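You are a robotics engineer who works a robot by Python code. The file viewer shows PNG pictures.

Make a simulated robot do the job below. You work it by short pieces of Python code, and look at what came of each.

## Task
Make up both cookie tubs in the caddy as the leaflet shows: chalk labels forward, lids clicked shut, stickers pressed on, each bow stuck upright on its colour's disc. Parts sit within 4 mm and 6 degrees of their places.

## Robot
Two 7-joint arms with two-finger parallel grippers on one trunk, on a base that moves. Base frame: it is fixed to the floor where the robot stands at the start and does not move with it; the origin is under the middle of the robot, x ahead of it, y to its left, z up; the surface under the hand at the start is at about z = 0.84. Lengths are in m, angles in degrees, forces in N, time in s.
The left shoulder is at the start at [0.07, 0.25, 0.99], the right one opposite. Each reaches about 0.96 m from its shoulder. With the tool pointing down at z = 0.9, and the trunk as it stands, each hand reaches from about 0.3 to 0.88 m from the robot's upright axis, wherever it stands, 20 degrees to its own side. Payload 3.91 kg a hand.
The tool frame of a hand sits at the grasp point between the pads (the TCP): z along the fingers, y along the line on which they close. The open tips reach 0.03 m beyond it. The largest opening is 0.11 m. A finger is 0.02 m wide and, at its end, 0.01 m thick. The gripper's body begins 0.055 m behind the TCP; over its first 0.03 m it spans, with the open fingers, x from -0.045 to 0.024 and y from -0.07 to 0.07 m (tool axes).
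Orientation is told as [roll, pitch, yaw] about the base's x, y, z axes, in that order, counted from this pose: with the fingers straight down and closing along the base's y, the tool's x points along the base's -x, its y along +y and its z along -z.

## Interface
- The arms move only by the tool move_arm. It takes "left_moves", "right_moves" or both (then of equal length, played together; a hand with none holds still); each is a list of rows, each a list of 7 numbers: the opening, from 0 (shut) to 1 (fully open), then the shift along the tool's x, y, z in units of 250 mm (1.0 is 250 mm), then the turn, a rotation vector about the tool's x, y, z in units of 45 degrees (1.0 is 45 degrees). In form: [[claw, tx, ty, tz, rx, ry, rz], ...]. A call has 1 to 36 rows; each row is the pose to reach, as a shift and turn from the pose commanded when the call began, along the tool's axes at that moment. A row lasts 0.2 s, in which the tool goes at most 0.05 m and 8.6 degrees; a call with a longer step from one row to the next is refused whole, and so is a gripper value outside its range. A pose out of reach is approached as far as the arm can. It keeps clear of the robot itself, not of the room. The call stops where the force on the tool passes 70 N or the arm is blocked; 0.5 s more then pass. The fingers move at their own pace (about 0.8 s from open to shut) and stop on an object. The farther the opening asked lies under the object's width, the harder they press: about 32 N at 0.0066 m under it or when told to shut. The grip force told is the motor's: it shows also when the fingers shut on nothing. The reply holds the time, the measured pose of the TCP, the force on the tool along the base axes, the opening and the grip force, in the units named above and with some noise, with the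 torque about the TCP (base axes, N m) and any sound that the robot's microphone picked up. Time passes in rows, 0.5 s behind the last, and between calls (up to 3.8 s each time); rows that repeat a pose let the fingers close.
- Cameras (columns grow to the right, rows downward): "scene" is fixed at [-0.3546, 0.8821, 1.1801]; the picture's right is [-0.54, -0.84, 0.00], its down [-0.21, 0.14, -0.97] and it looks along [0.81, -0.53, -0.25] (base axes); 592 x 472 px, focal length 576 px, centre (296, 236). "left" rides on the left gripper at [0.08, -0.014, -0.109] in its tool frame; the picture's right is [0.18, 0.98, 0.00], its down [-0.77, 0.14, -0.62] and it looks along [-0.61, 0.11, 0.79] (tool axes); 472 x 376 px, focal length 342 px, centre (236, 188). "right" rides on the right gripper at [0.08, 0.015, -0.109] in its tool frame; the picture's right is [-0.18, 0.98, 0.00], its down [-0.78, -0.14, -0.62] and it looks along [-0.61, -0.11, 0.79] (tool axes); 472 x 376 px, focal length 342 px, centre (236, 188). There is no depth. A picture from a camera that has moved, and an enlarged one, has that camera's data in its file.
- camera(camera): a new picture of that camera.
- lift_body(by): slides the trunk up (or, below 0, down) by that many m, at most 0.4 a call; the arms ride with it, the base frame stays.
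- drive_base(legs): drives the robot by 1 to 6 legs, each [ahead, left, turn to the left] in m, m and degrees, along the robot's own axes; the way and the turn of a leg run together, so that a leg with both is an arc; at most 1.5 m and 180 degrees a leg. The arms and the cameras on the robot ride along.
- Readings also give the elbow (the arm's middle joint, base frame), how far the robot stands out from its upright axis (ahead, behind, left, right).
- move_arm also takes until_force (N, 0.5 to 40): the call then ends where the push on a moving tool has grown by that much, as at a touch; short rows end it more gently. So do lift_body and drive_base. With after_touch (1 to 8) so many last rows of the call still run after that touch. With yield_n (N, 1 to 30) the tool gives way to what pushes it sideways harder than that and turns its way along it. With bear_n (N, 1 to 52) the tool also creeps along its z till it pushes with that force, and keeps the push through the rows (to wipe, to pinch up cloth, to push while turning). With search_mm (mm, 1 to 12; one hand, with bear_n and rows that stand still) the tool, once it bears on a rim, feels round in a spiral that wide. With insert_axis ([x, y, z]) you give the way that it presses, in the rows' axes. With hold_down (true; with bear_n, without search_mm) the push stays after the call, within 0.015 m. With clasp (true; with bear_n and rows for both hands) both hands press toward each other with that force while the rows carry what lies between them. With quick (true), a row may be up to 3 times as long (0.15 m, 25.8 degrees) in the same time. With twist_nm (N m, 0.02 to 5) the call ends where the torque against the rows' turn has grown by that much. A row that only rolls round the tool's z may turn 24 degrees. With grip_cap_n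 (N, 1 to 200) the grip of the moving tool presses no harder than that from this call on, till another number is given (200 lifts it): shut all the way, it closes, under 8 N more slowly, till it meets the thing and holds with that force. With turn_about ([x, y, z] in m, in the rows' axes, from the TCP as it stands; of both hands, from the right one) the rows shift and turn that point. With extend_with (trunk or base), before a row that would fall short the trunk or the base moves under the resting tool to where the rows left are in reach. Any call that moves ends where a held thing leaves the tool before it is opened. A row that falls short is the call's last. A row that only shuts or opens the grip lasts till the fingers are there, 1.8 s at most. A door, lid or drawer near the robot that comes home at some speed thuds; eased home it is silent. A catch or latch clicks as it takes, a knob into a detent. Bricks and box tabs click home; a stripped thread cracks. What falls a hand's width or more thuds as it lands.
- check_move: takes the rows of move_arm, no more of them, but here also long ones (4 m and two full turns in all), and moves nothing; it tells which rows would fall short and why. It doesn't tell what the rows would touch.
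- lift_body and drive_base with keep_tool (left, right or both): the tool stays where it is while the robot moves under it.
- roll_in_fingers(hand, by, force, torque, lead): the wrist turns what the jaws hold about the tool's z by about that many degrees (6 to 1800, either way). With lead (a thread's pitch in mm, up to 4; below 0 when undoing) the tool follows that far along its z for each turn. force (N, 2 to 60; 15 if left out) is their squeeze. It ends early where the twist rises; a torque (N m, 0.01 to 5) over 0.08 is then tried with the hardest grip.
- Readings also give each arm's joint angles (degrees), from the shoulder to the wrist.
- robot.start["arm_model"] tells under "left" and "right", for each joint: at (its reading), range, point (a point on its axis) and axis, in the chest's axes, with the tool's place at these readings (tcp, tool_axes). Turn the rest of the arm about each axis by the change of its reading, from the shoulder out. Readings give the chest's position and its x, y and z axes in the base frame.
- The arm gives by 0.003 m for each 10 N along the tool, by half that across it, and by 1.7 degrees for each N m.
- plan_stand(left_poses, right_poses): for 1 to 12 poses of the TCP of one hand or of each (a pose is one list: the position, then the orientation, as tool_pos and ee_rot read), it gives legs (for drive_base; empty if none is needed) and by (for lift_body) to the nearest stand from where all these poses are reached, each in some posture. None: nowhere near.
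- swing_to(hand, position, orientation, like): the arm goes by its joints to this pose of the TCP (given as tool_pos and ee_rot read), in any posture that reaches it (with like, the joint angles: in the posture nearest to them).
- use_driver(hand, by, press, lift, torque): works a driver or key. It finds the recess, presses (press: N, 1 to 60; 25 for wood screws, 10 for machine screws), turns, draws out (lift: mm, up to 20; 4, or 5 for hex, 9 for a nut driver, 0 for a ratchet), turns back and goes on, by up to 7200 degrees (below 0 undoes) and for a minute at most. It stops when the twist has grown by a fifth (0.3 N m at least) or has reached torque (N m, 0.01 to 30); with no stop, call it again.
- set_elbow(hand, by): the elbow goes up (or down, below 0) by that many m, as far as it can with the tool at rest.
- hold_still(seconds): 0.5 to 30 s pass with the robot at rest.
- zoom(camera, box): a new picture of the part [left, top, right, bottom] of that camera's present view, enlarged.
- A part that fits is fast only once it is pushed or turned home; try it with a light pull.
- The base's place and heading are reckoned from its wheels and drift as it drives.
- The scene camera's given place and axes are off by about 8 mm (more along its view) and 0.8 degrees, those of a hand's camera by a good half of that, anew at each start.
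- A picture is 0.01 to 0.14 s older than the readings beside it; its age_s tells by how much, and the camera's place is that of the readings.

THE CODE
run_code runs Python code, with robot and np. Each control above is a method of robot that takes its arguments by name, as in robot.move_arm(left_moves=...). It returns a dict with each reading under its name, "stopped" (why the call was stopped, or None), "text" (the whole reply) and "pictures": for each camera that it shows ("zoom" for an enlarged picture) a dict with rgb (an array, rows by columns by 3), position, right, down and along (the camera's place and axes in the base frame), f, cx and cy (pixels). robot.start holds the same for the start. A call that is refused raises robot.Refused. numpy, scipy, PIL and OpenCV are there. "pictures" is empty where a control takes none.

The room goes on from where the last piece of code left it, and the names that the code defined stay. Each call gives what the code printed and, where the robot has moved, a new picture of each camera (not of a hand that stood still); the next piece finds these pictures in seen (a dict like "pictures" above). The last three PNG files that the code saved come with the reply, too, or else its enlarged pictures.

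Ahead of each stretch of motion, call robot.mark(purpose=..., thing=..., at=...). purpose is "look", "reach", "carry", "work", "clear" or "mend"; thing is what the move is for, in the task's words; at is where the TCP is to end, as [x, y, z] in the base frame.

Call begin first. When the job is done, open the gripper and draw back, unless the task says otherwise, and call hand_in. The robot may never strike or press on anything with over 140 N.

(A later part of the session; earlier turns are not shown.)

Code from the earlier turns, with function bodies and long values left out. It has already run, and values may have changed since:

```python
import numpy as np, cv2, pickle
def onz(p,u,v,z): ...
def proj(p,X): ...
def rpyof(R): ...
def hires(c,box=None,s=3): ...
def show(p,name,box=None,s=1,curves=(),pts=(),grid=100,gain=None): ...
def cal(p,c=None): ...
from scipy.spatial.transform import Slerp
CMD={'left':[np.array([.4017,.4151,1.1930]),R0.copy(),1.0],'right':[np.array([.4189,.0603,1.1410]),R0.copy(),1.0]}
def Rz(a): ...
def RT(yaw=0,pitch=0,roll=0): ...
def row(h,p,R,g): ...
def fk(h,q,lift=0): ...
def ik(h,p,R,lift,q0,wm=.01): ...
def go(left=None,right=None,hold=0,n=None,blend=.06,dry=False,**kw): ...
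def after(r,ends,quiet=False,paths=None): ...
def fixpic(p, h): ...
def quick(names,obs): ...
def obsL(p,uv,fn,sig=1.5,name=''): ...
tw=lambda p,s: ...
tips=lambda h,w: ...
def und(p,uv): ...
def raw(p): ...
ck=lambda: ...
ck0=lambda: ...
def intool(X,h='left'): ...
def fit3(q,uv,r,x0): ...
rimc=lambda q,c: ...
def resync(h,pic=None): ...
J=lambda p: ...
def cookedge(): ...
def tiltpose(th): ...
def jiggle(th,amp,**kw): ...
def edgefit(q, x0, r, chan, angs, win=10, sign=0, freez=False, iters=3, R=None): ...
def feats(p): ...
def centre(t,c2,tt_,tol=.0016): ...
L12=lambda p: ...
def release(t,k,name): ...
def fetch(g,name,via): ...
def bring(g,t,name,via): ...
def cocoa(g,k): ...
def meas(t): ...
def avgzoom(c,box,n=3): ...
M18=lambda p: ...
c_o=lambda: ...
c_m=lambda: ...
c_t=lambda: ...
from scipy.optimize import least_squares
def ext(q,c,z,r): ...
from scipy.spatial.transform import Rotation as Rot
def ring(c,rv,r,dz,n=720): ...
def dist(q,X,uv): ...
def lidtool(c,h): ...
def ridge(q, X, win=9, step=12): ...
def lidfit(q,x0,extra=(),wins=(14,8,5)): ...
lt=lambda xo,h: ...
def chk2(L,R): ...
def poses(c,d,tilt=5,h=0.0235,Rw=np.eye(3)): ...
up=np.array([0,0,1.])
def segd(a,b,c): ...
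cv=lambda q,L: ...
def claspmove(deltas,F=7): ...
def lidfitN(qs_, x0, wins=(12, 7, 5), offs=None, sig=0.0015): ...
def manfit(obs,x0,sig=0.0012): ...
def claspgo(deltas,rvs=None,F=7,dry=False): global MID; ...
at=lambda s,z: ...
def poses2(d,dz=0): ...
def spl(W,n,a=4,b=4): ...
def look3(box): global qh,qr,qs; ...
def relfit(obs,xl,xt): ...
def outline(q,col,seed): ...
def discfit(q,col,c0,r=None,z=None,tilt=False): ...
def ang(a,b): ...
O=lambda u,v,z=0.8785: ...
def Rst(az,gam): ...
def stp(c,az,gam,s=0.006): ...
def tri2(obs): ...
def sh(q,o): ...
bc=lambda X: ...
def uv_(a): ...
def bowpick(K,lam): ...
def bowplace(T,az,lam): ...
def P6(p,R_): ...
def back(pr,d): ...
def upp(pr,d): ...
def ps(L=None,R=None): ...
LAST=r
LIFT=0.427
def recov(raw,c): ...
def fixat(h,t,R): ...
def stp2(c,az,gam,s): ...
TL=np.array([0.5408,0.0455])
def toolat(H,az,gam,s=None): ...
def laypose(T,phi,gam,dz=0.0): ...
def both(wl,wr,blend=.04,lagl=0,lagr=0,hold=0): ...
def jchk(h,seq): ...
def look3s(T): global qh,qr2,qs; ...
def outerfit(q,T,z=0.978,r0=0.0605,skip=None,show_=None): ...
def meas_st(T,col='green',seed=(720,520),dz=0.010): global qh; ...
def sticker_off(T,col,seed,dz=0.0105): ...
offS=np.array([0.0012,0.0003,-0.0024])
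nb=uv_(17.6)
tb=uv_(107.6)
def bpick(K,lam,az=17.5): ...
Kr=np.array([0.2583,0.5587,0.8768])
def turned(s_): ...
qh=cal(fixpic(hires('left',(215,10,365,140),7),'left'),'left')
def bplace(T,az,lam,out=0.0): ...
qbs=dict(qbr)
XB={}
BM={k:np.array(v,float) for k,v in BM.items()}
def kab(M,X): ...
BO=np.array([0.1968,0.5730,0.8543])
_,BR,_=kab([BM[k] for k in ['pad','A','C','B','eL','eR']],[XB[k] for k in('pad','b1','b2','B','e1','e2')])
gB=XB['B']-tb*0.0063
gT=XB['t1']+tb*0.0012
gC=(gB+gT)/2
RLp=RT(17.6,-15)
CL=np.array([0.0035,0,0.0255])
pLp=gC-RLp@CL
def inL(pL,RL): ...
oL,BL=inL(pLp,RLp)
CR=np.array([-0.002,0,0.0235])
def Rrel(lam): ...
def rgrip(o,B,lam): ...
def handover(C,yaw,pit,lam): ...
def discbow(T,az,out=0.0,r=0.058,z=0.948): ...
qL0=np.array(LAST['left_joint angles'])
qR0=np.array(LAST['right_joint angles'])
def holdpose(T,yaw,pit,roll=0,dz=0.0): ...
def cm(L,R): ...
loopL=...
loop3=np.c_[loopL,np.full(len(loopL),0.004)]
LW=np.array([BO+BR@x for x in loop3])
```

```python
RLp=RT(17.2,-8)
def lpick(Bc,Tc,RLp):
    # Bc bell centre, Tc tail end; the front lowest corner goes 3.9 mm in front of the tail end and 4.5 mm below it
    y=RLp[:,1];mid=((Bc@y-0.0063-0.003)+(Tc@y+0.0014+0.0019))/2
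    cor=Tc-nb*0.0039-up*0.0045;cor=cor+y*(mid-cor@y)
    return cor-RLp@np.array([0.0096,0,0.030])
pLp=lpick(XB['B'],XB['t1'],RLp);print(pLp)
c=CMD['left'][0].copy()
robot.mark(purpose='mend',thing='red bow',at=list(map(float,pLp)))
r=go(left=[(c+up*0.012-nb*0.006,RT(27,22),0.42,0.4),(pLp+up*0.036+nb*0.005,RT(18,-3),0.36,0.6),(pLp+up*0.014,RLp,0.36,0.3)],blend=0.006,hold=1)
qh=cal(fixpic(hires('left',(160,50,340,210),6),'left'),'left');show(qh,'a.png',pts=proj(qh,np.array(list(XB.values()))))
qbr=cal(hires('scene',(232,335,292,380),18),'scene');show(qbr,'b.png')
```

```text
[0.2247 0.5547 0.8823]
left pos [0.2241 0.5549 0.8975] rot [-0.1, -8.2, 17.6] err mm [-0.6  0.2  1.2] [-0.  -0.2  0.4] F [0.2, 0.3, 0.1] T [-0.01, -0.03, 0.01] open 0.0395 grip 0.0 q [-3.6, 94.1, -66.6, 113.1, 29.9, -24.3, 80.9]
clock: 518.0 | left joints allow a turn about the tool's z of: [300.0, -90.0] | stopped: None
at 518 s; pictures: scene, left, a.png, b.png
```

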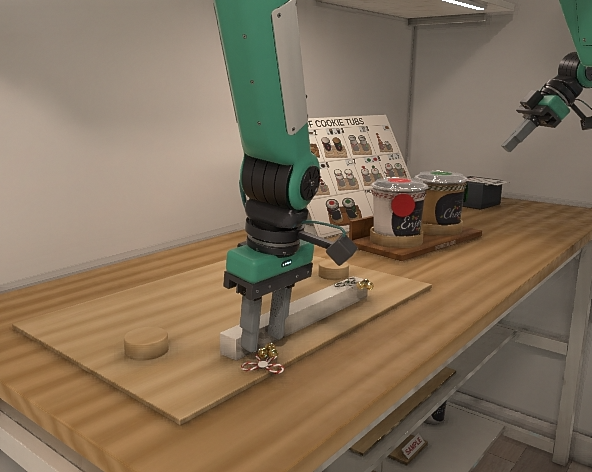

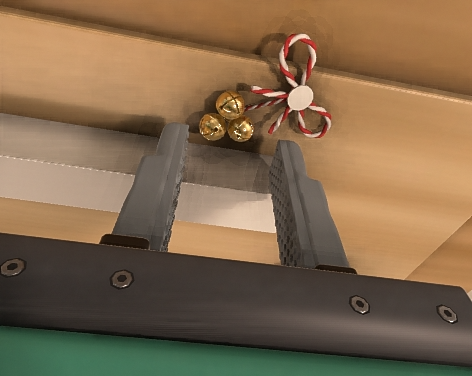

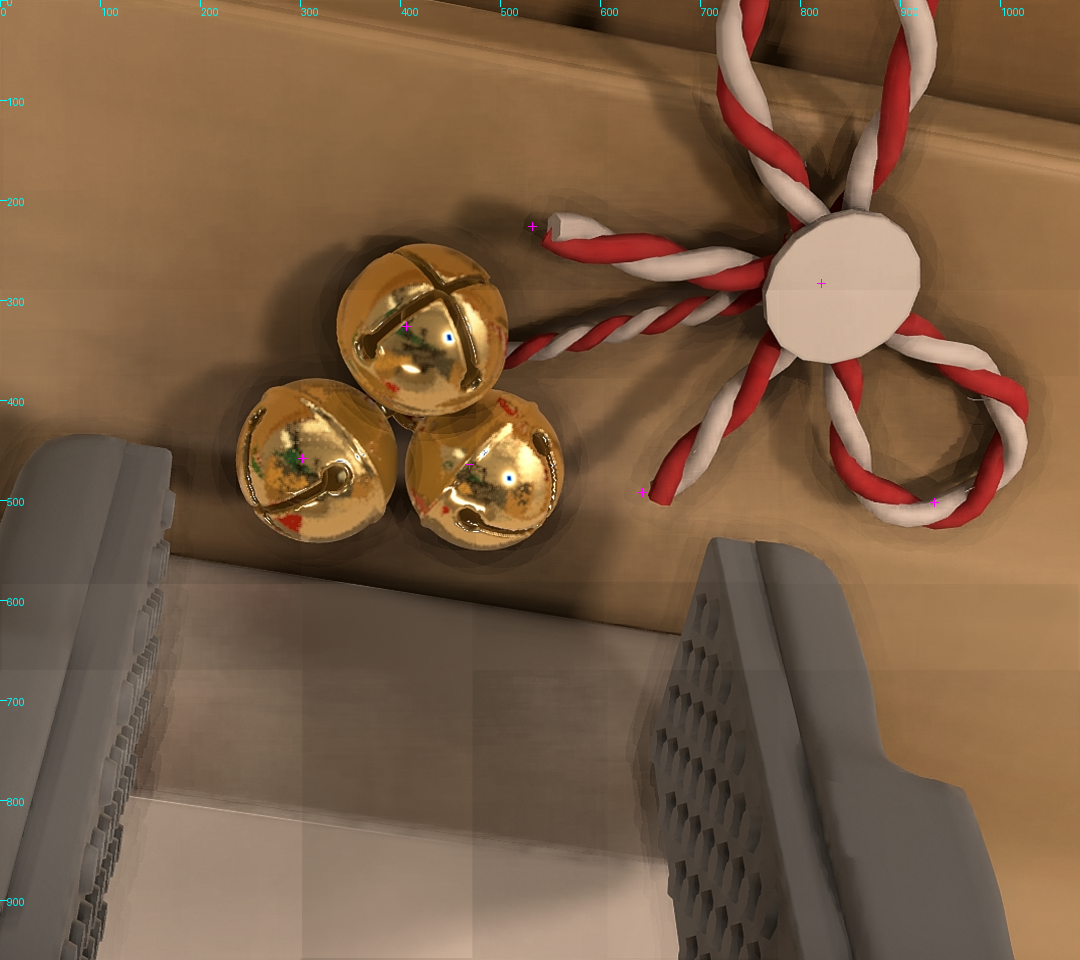

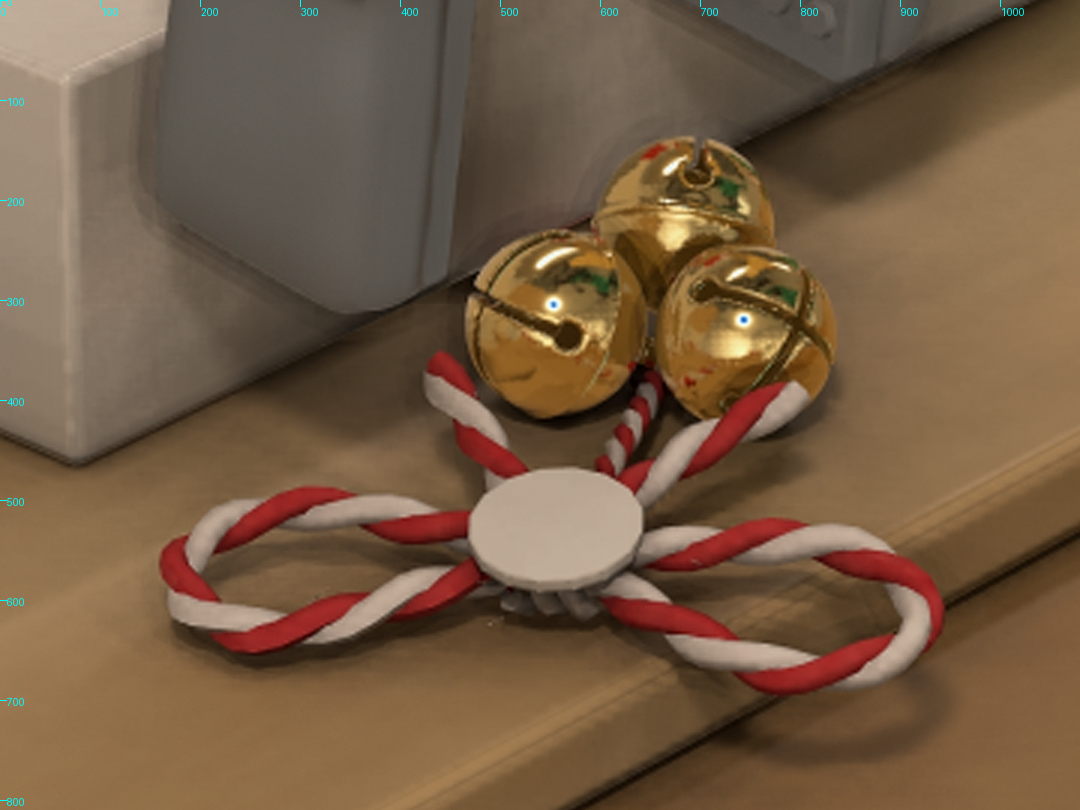

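```python
obs={'pad':(841,286),'b1':(484,470),'b2':(423,329),'B':(316,461),'t1':(660,496),'t2':(551,229)}
Xs=np.array([XB[k] for k in obs]);U=np.array(list(obs.values()),float)
s=least_squares(lambda x:(proj(qh,Xs+x)-U).ravel(),np.zeros(3),x_scale=1e-3);print(s.x,np.round(s.fun,1))
s2=least_squares(lambda x:(proj(qh,Xs+np.r_[x,0])-U).ravel(),np.zeros(2),x_scale=1e-3);print(s2.x,np.round(s2.fun,1))
# fingertip height from the fixed camera
qbs=dict(qbr);qbs['position']=qbr['position']+offS
p_,R_=CMD['left'][:2];w=0.01975+0.0008
print(proj(qbs,np.array([p_+R_@np.array([0.0096,-w,0.030]),p_+R_@np.array([0.0096,w,0.030])])),CMD['left'][0])
```

```text
[-0.0011  0.0008  0.0014] [ 0.5 -0.2  0.7 -1.8 -0.5  0.8  0.7  1.3 -0.5  0.4 -0.8 -0.6]
[-0.0004  0.0013] [-2.6  0.6  1.3 -2.9  0.8  1.1  3.1  0.2 -1.6 -1.  -0.8  0.8]
[[847.4299  74.7723]
 [446.4618 268.7118]] [0.2243 0.5548 0.897 ]
at 518 s; pictures: none, as the robot has not moved
```

```python
dl=np.array([-0.0009,0.0009,0.0010])
pLp=lpick(XB['B']+dl,XB['t1']+dl,RLp)
c=CMD['left'][0].copy();ph_=np.r_[pLp[:2],c[2]-0.004]
rows=[row('left',x,RLp,0.36) for x in (c+(ph_-c)*0.5,ph_,ph_+(pLp-ph_)*0.4,ph_+(pLp-ph_)*0.75,ph_+(pLp-ph_)*0.95,pLp)]+[row('left',pLp,RLp,g) for g in (0.33,0.30,0.27,0.25,0.25)]
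r=after(robot.move_arm(left_moves=rows,grip_cap_n=9),{'left':(pLp,RLp,0.25)})
qh=cal(fixpic(hires('left',(160,50,360,210),5),'left'),'left');show(qh,'a.png')
qbr=cal(hires('scene',(232,335,292,380),18),'scene');show(qbr,'b.png')
```

```text
left pos [0.2233 0.5572 0.8834] rot [-0.2, -8.0, 17.5] err mm [-0.5  1.6  0.1] [-0.2 -0.1  0.3] F [0.3, 0.1, 0.5] T [-0.02, -0.01, 0.04] open 0.0273 grip 0.1 q [-3.9, 92.1, -66.5, 111.0, 30.3, -24.1, 79.8]
clock: 520.6 | left joints allow a turn about the tool's z of: [250.0, -90.0] | stopped: None
at 521 s; pictures: scene, left, a.png, b.png
```

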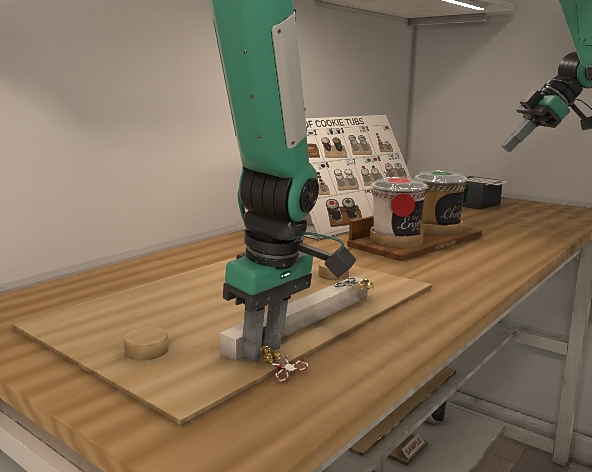

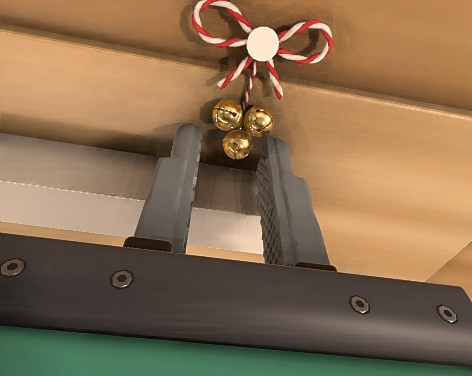

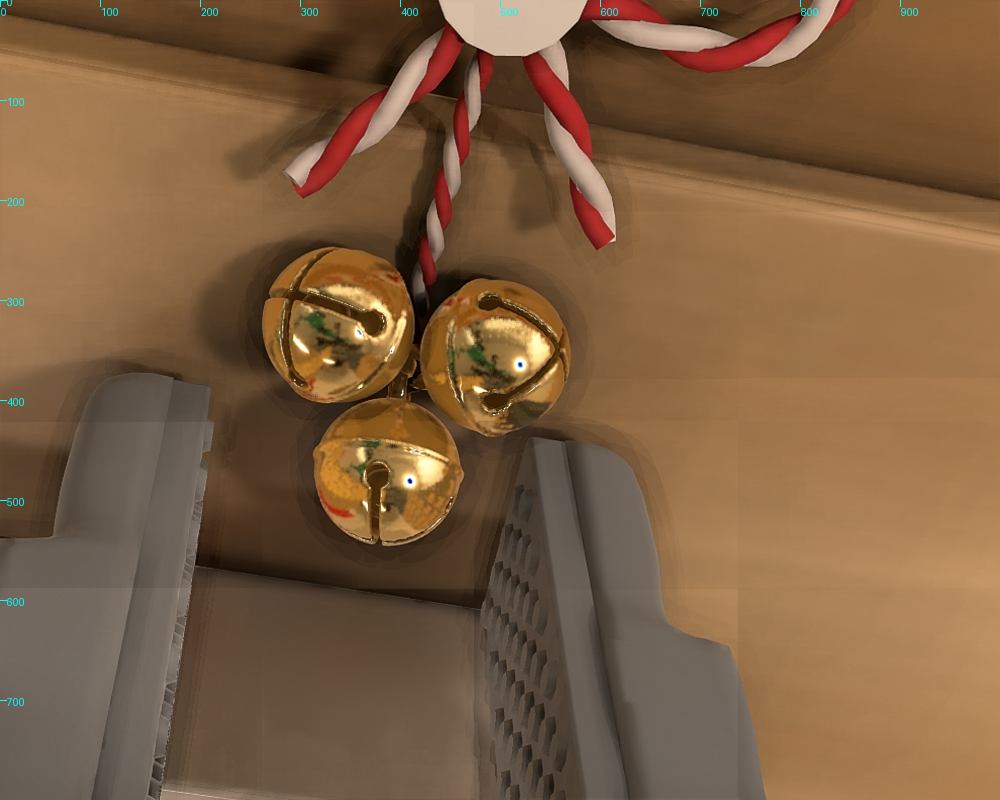

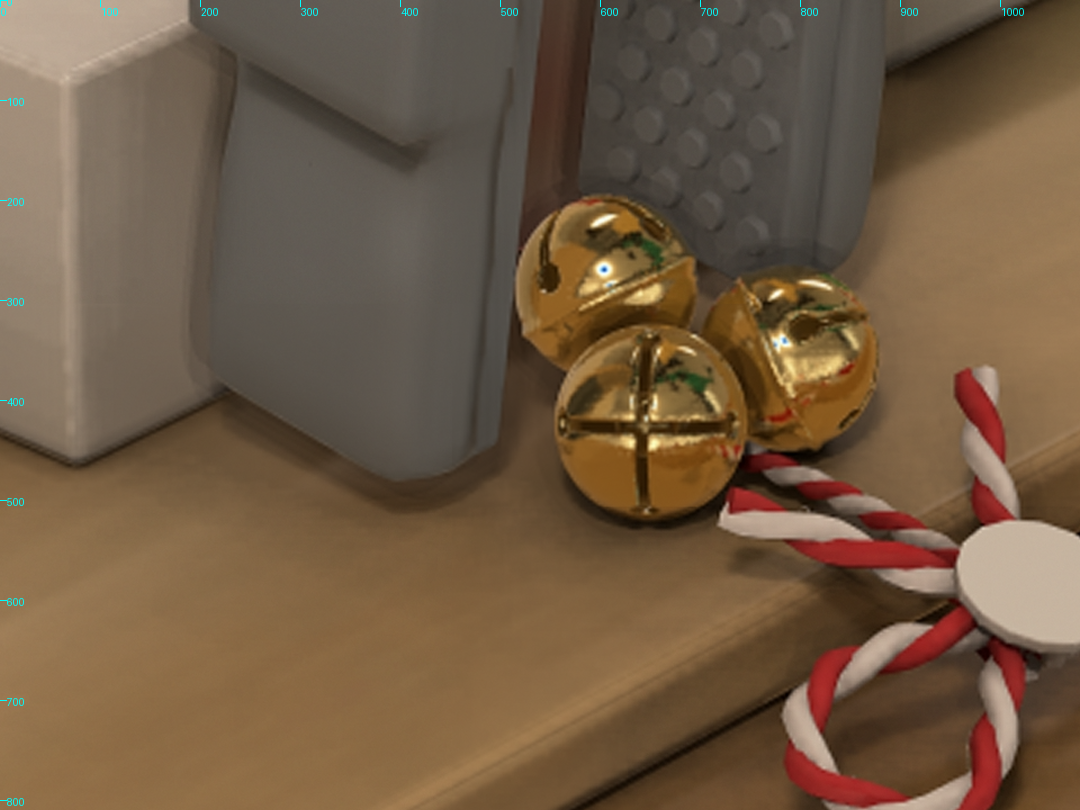

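```python
qh=cal(fixpic(hires('left',(180,0,350,170),6),'left'),'left');show(qh,'a.png')
qbr=cal(hires('scene',(252,340,317,388),17),'scene');show(qbr,'b.png')
```

```text
at 521 s; pictures: a.png, b.png
```

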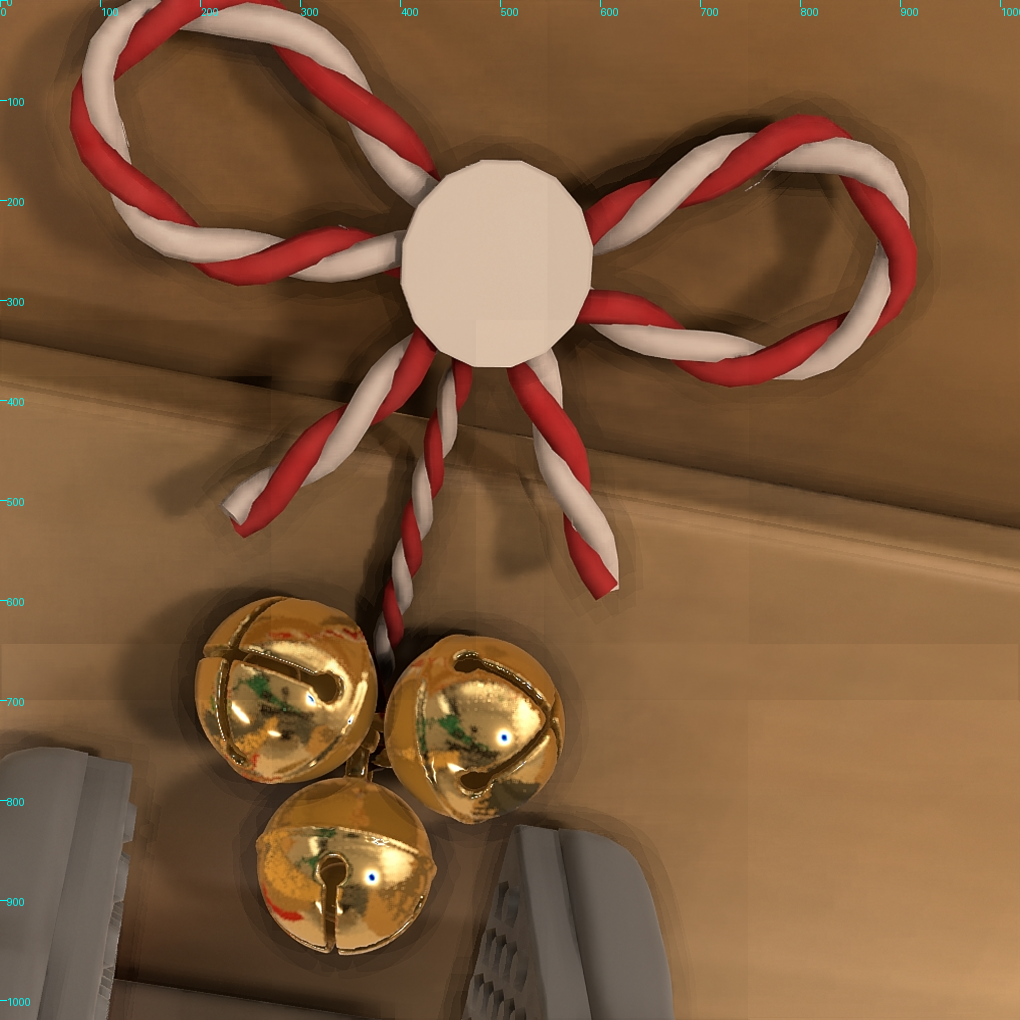

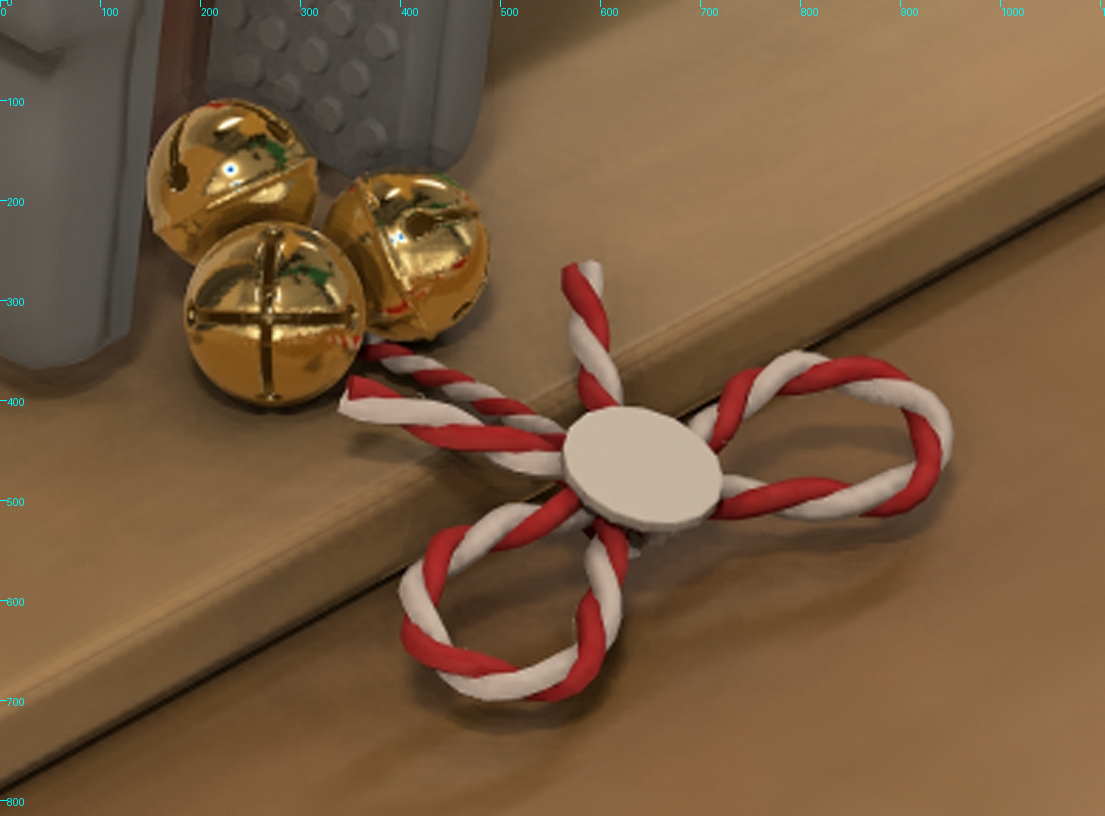

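```python
BM['tL']=np.array([-0.0183,0.0124,0.002]);BM['tR']=np.array([-0.0183,-0.0126,0.0025])
def bowfit(views,o0,B0,verbose=True):
    def unp(x): return o0+x[:3],Rot.from_rotvec(x[3:]).as_matrix()@B0
    def f(x):
        o,B=unp(x);out=[]
        for q_,ob in views:
            X=np.array([o+B@BM[k] for k in ob]);d=np.linalg.norm(X-q_['position'],axis=1)
            out.append(((proj(q_,X)-np.array(list(ob.values()),float))*d[:,None]/q_['f']*1e3).ravel())
        return np.concatenate(out)
    s=least_squares(f,np.zeros(6),x_scale=[1e-3]*3+[.03]*3,loss='soft_l1',f_scale=.4);o,B=unp(s.x)
    if verbose: print('o',o,'\n',np.round(B,3),'res mm',np.round(s.fun,1))
    return o,B
qbs=dict(qbr);qbs['position']=qbr['position']+offS
vh={'pad':(496,263),'A':(474,729),'C':(286,690),'B':(346,866),'tL':(608,592),'tR':(235,520)}
vs={'pad':(643,464),'A':(275,314),'C':(406,256),'B':(233,184),'tL':(347,395),'tR':(582,266)}
B0=Rz(57)@BR
BO,BR=bowfit([(qh,vh),(qbs,vs)],np.array([0.19,0.545,0.853]),B0)
for k in BM:
    X=BO+BR@BM[k];print(k,np.round([(X-Kr)@tb*1e3,(X-Kr)@nb*1e3,(X[2]-0.847)*1e3],1),np.round(CMD['left'][1].T@(X-CMD['left'][0])*1e3,1))
print(np.degrees(np.arctan2(BR[1,1],BR[0,1]))-90)
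```

```text
o [0.1794 0.5461 0.8501] 
 [[-0.902 -0.249  0.352]
 [-0.247  0.968  0.051]
 [-0.353 -0.041 -0.935]] res mm [-0.  -0.1 -0.2 -0.6  0.1 -0.2 -0.  -0.  -0.2 -0.2  0.1 -0.3 -0.  -0.1 -0.1  0.1 -0.2 -0.6 -0.3 -0.1 -0.5 -0.4 -0.1  0.1]
pad [ 11.9 -79.    3.1] [49.4  3.4 26.6]
A [ 17.  -48.2   6.6] [18.5  8.8 27.5]
C [  3.8 -49.    7.1] [19.  -4.5 26.8]
B [ 10.  -37.4  11.1] [ 7.   1.8 24.5]
eL [ 38.1 -79.5  -3. ] [50.9 29.7 32.5]
eR [-14.6 -82.5  -0.8] [ 53.1 -23.   30. ]
tL [ 23.4 -60.5   7.2] [30.6 15.1 25.1]
tR [ -1.5 -61.7   7.8] [31.5 -9.8 24.4]
14.420178283129204
at 521 s; pictures: none, as the robot has not moved
```

```python
AC=BO+BR@((BM['A']+BM['C'])/2)
RLp=RT(14.6,-20)
cor=AC-uv_(14.6)*0.0045;cor[2]=0.847+0.0012
pLp=cor-RLp@np.array([0.0096,0,0.030])
c,Rc=CMD['left'][0].copy(),CMD['left'][1].copy()
c1_=c+Rc[:,1]*0.002
rows=[row('left',c1_,Rc,0.315)]
for s_ in (0.1,0.3,0.55,0.8,0.95,1.0):
    rows.append(row('left',c1_+(pLp-c1_)*s_,Slerp([0,1],Rot.from_matrix([Rc,RLp]))(s_).as_matrix(),0.315))
r=after(robot.move_arm(left_moves=rows),{'left':(pLp,RLp,0.315)})
qh=cal(fixpic(hires('left',(165,10,335,190),5),'left'),'left');show(qh,'a.png',pts=proj(qh,np.array([BO+BR@BM[k] for k in BM])))
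qbr=cal(hires('scene',(252,340,317,388),17),'scene');show(qbr,'b.png')
```

```text
left pos [0.2031 0.5525 0.8802] rot [0.0, -20.0, 15.0] err mm [-0.2  0.   0.5] [-0.  -0.   0.4] F [2.2, 1.0, 2.5] T [-0.04, -0.07, 0.0] open 0.0342 grip 0.1 q [-4.3, 91.9, -75.0, 113.0, -18.9, -27.7, 122.3]
clock: 522.3 | left joints allow a turn about the tool's z of: [290.0, -50.0] | stopped: None
at 522 s; pictures: scene, left, a.png, b.png
```

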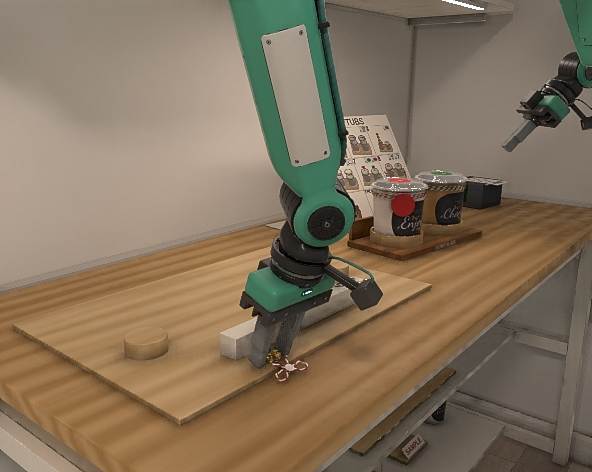

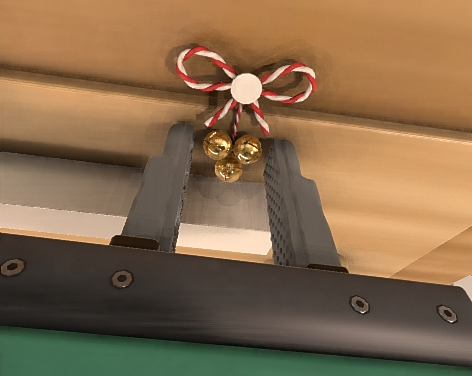

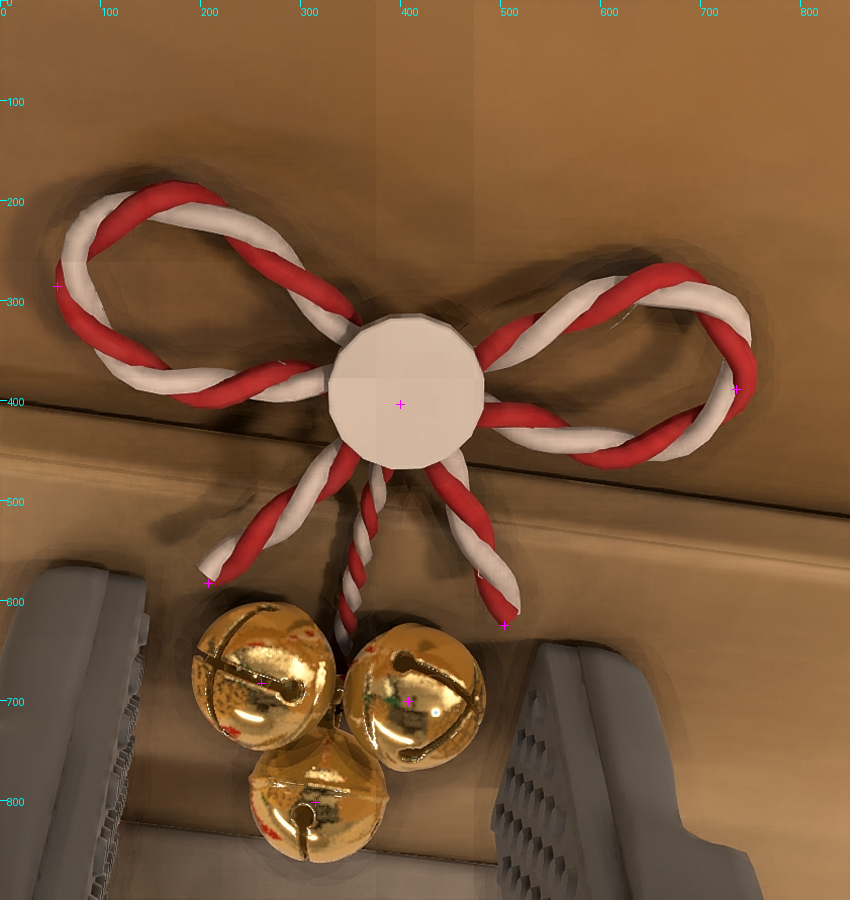

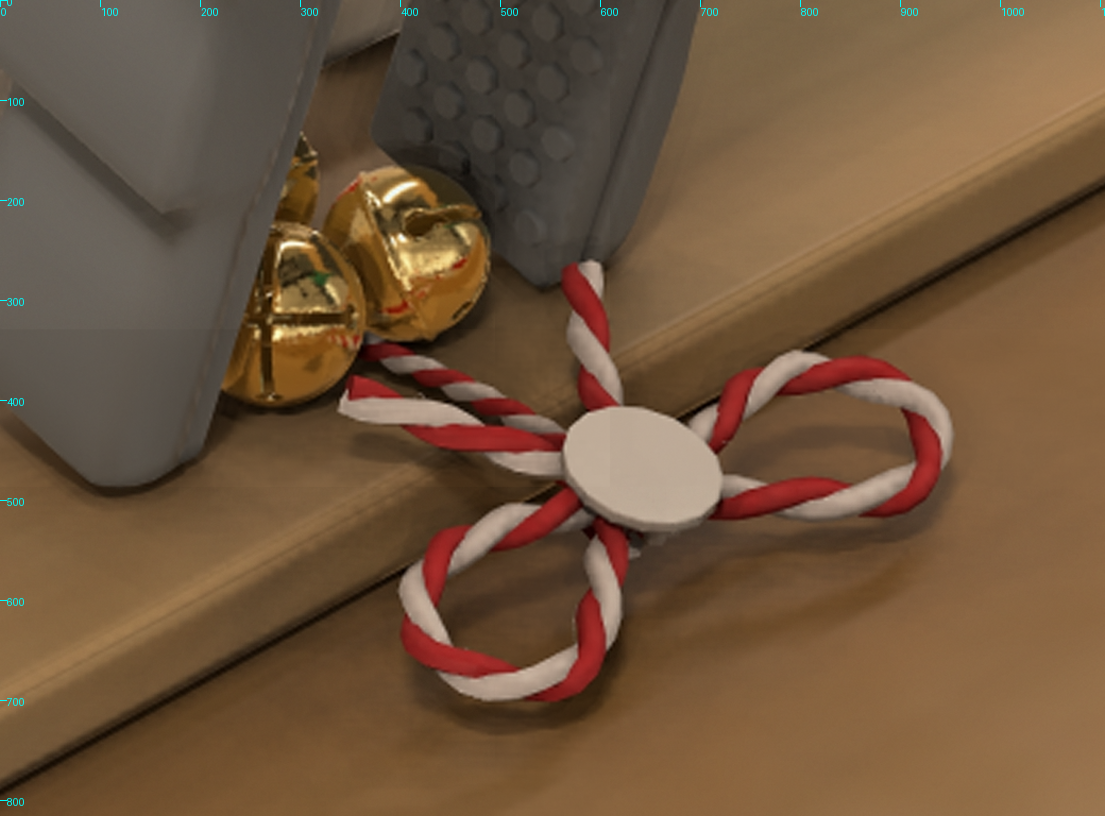

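```python
c=CMD['left'][0]+up*0.0005
rows=[row('left',c,RLp,g) for g in (0.28,0.255,0.235,0.21,0.18,0.18,0.18)]
r=after(robot.move_arm(left_moves=rows,grip_cap_n=13),{'left':(c,RLp,0.18)})
qh=cal(fixpic(hires('left',(165,10,335,190),5),'left'),'left');show(qh,'a.png')
qbr=cal(hires('scene',(252,340,317,388),17),'scene');show(qbr,'b.png')
```

```text
left pos [0.2016 0.5524 0.8794] rot [0.0, -19.8, 15.0] err mm [-1.7 -0.1 -0.8] [-0.1  0.2  0.4] F [0.6, 1.0, -0.2] T [0.0, 0.02, 0.01] open 0.0254 grip 10.2 q [-4.4, 92.0, -75.0, 113.1, -18.9, -27.6, 122.3]
clock: 524.1 | left joints allow a turn about the tool's z of: [290.0, -50.0] | stopped: None
at 524 s; pictures: scene, left, a.png, b.png
```

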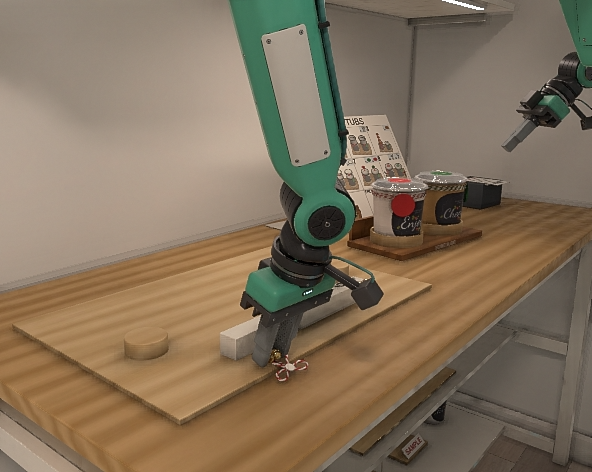

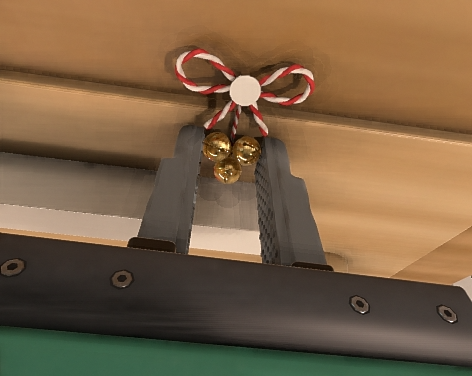

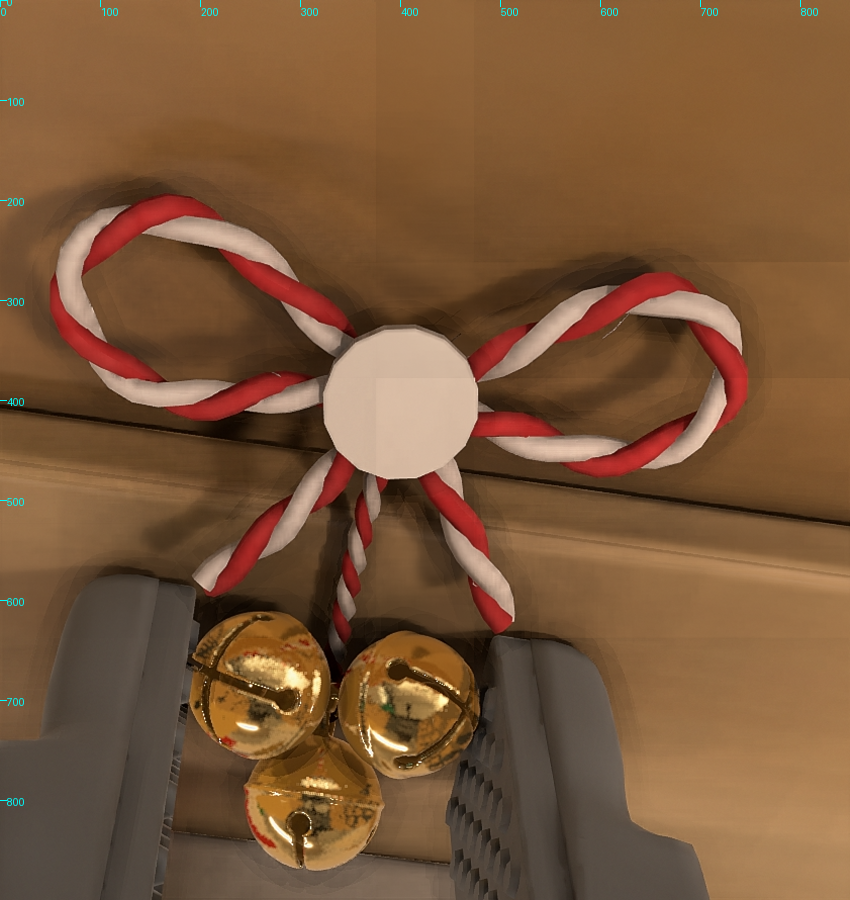

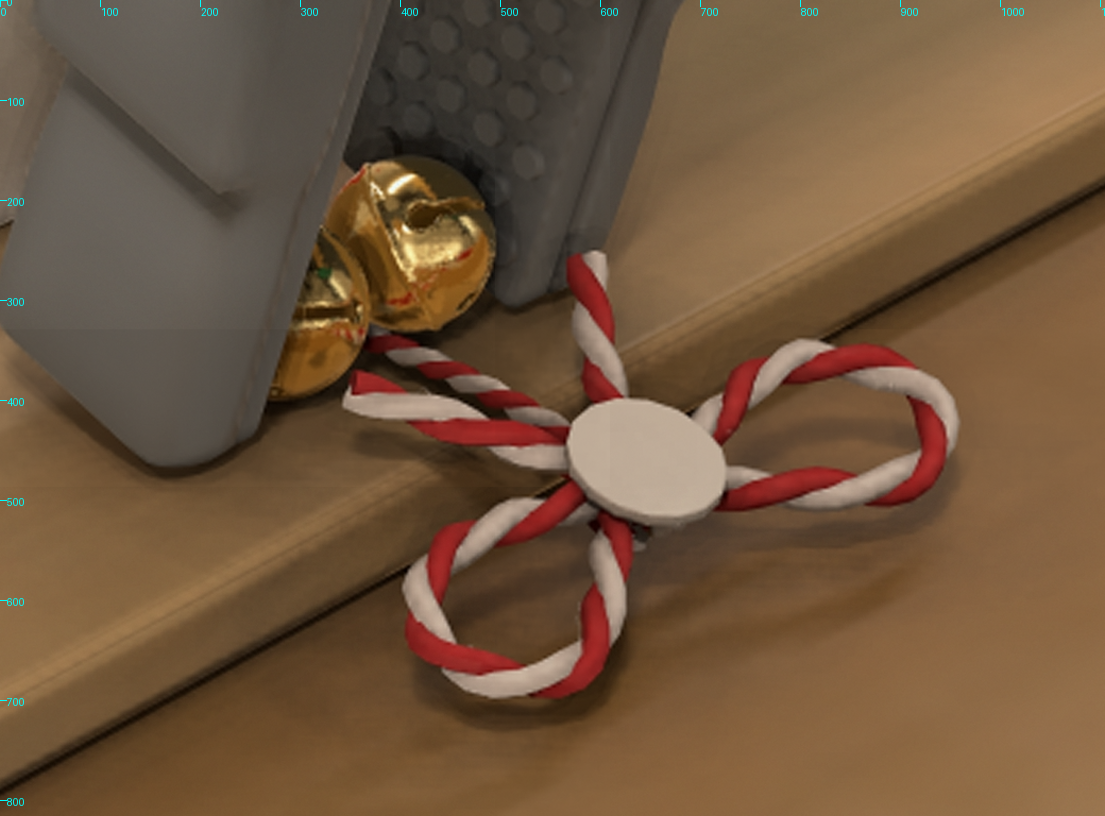

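```python
qbs=dict(qbr);qbs['position']=qbr['position']+offS
vh={'pad':(401,403),'A':(409,704),'C':(259,685),'B':(314,801),'tL':(504,627),'tR':(203,587),'eL':(747,378),'eR':(51,292)}
vs={'pad':(647,458),'C':(412,245),'tL':(350,390),'tR':(587,255)}
BO,BR=bowfit([(qh,vh)],BO,BR)
BO2,BR2=bowfit([(qh,vh),(qbs,vs)],BO,BR)
oL,BL=CMD['left'][1].T@(BO2-CMD['left'][0]),CMD['left'][1].T@BR2
print(oL,np.round(BL,3),oL+BL@(BM['A']+BM['C'])/2)
qL0=np.array(LAST['left_joint angles']);qR0=np.array(LAST['right_joint angles'])
for yaw in (50,65,80):
    for pit in (-50,-60):
        L,Rr,_=handover(np.array([0.39,0.21,0.97]),yaw,pit,57)
        a=ik('left',*L,LIFT,np.array([30,60,-70,100,100,-70,60.]));b=ik('right',*Rr,LIFT,qR0)
        print(yaw,pit,'L',np.round(rpyof(L[1])),np.round(a[0]),round(a[1],3),round(a[2]),'| R',np.round(b[0]),round(b[1],3),round(b[2]))
```

```text
o [0.1767 0.5453 0.853 ] 
 [[-0.91  -0.242  0.337]
 [-0.253  0.967  0.014]
 [-0.33  -0.073 -0.941]] res mm [ 0.1  0.1 -0.  -0.3  0.   0.   0.1  0.2  0.3 -0.2  0.1  0.1 -0.3  0.4 -0.4 -0.3]
o [0.1785 0.5459 0.8509] 
 [[-0.903 -0.244  0.354]
 [-0.253  0.967  0.022]
 [-0.348 -0.07  -0.935]] res mm [-0.   0.1 -0.1 -0.4  0.1  0.   0.1  0.2  0.1 -0.3  0.3  0.  -1.   0.5  0.1 -0.1  0.3 -0.1 -0.  -0.2 -0.1 -0.   0.2  0.2]
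[ 0.0335 -0.0002  0.0187] [[ 1.     0.017 -0.007]
 [-0.017  0.998 -0.068]
 [ 0.006  0.069  0.998]] [ 0.0037 -0.0001  0.0258]
50 -50 L [ 1. 73. 47.] [ 36.  44. -70.  74. 127. -93.  59.] 0.0 22 | R [ 22.   7. -78. 104.  -5. -60.  37.] 0.0 30
50 -60 L [ 2. 63. 48.] [ 38.  48. -71.  81. 121. -87.  64.] 0.0 28 | R [ 17.   9. -76. 104. -16. -48.  40.] 0.0 32
65 -50 L [ 1. 73. 62.] [ 21.  46. -50.  80. 124. -87.  67.] 0.0 28 | R [ 26.  10. -77. 104.  13. -52.  20.] 0.0 33
65 -60 L [ 2. 63. 63.] [ 23.  50. -53.  87. 118. -80.  72.] 0.0 35 | R [ 21.  12. -74. 103.   8. -38.  18.] 0.0 35
80 -50 L [ 1. 73. 77.] [  7.  48. -36.  87. 123. -76.  72.] 0.0 39 | R [ 30.  11. -76. 101.  34. -47.  -3.] 0.0 34
80 -60 L [ 2. 63. 78.] [  8.  51. -38.  93. 115. -71.  79.] 0.0 44 | R [ 26.  14. -74. 100.  37. -34. -10.] 0.0 37
at 524 s; pictures: none, as the robot has not moved
```

```python
LAM=60;CR=np.array([-0.002,0,0.0235])
HC=np.array([0.39,0.21,0.975])
HL_,HR_,HB_=handover(HC,65,-58,LAM)
c=CMD['left'][0].copy()
wl=[(c+up*0.04,RLp,0.18,0.4),(np.array([0.27,0.47,0.98]),RT(28,8),0.18,0.8),(np.array([0.37,0.32,0.98]),RT(50,42),0.18,0.8),(HL_[0],HL_[1],0.18,0.6)]
pre=HR_[0]-HR_[1][:,2]*0.035
wr=[(np.array([0.37,0.0,1.05]),RT(64,-50),0.4,0.7),(pre-HR_[1][:,2]*0.04,HR_[1],0.6,0.7),(pre,HR_[1],0.6,0.4)]
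rows,sl,sr=both(wl,wr,blend=0.03,lagr=5)
jchk('left',sl[::2]);jchk('right',sr[4::2])
print(HL_[0],HR_[0],pre)
```

```text
21 min dist 0.102 every row is in reach
left [(113, np.float64(0.0), 31), (117, np.float64(0.0), 27), (122, np.float64(0.0), 22), (123, np.float64(0.0), 21), (121, np.float64(0.0), 23), (116, np.float64(0.0), 28), (110, np.float64(0.0), 34), (103, np.float64(0.0), 41), (98, np.float64(0.0), 39), (92, np.float64(0.0), 37), (88, np.float64(0.0), 35)]
right [(132, np.float64(0.0), 12), (133, np.float64(0.0), 11), (133, np.float64(0.0), 11), (132, np.float64(0.0), 12), (128, np.float64(0.0), 16), (123, np.float64(0.0), 21), (117, np.float64(0.0), 27), (112, np.float64(0.0), 32), (111, np.float64(0.0), 33)]
[0.4073 0.2431 0.9527] [0.3811 0.191  0.9858] [0.3686 0.1641 1.0043]
at 524 s; pictures: scene
```

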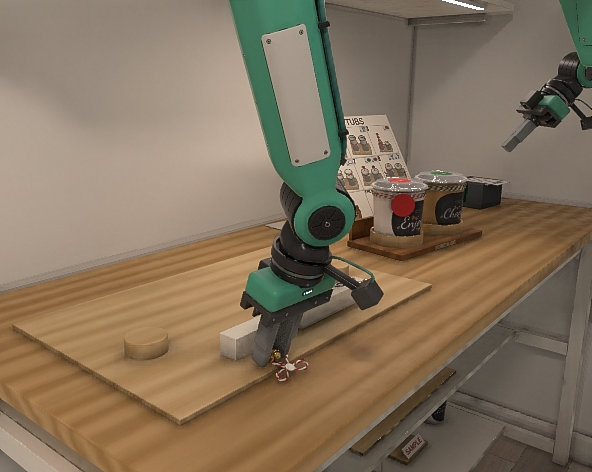

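```python
robot.mark(purpose='carry',thing='red bow, to the right hand',at=list(map(float,HL_[0])))
r=after(robot.move_arm(**rows),{'left':sl[-1],'right':sr[-1]})
qh=cal(fixpic(hires('left',(130,0,370,200),4),'left'),'left');show(qh,'a.png')
qr2=fixpic(hires('right',(130,40,350,220),5),'right');show(qr2,'b.png')
u,v=proj(cal(seen['scene'],'scene'),HC)[0]
qs=cal(hires('scene',(int(u-35),int(v-35),int(u+45),int(v+35)),13),'scene');show(qs,'c.png')
```

```text
left pos [0.4087 0.2444 0.9522] rot [1.8, 62.4, 63.0] err mm [ 1.4  1.3 -0.5] [-0.1 -0.1  0.3] F [0.0, 1.0, 0.3] T [0.01, 0.04, -0.02] open 0.0254 grip 10.4 q [13.1, 44.4, -33.9, 89.6, 106.7, -89.4, 78.3]
right pos [0.37   0.1642 1.0046] rot [-0.3, -58.0, 65.8] err mm [1.4 0.1 0.3] [-0.1 -0.1  0.5] F [-0.7, -0.7, 0.3] T [0.01, 0.01, 0.01] open 0.0659 grip 0.1 q [25.5, 16.8, -78.3, 111.7, 7.7, -44.4, 24.3]
clock: 529.3 | left joints allow a turn about the tool's z of: [250.0, -100.0] | right joints allow a turn about the tool's z of: [130.0, -300.0] | stopped: None
at 529 s; pictures: scene, right, left, a.png, b.png, c.png
```

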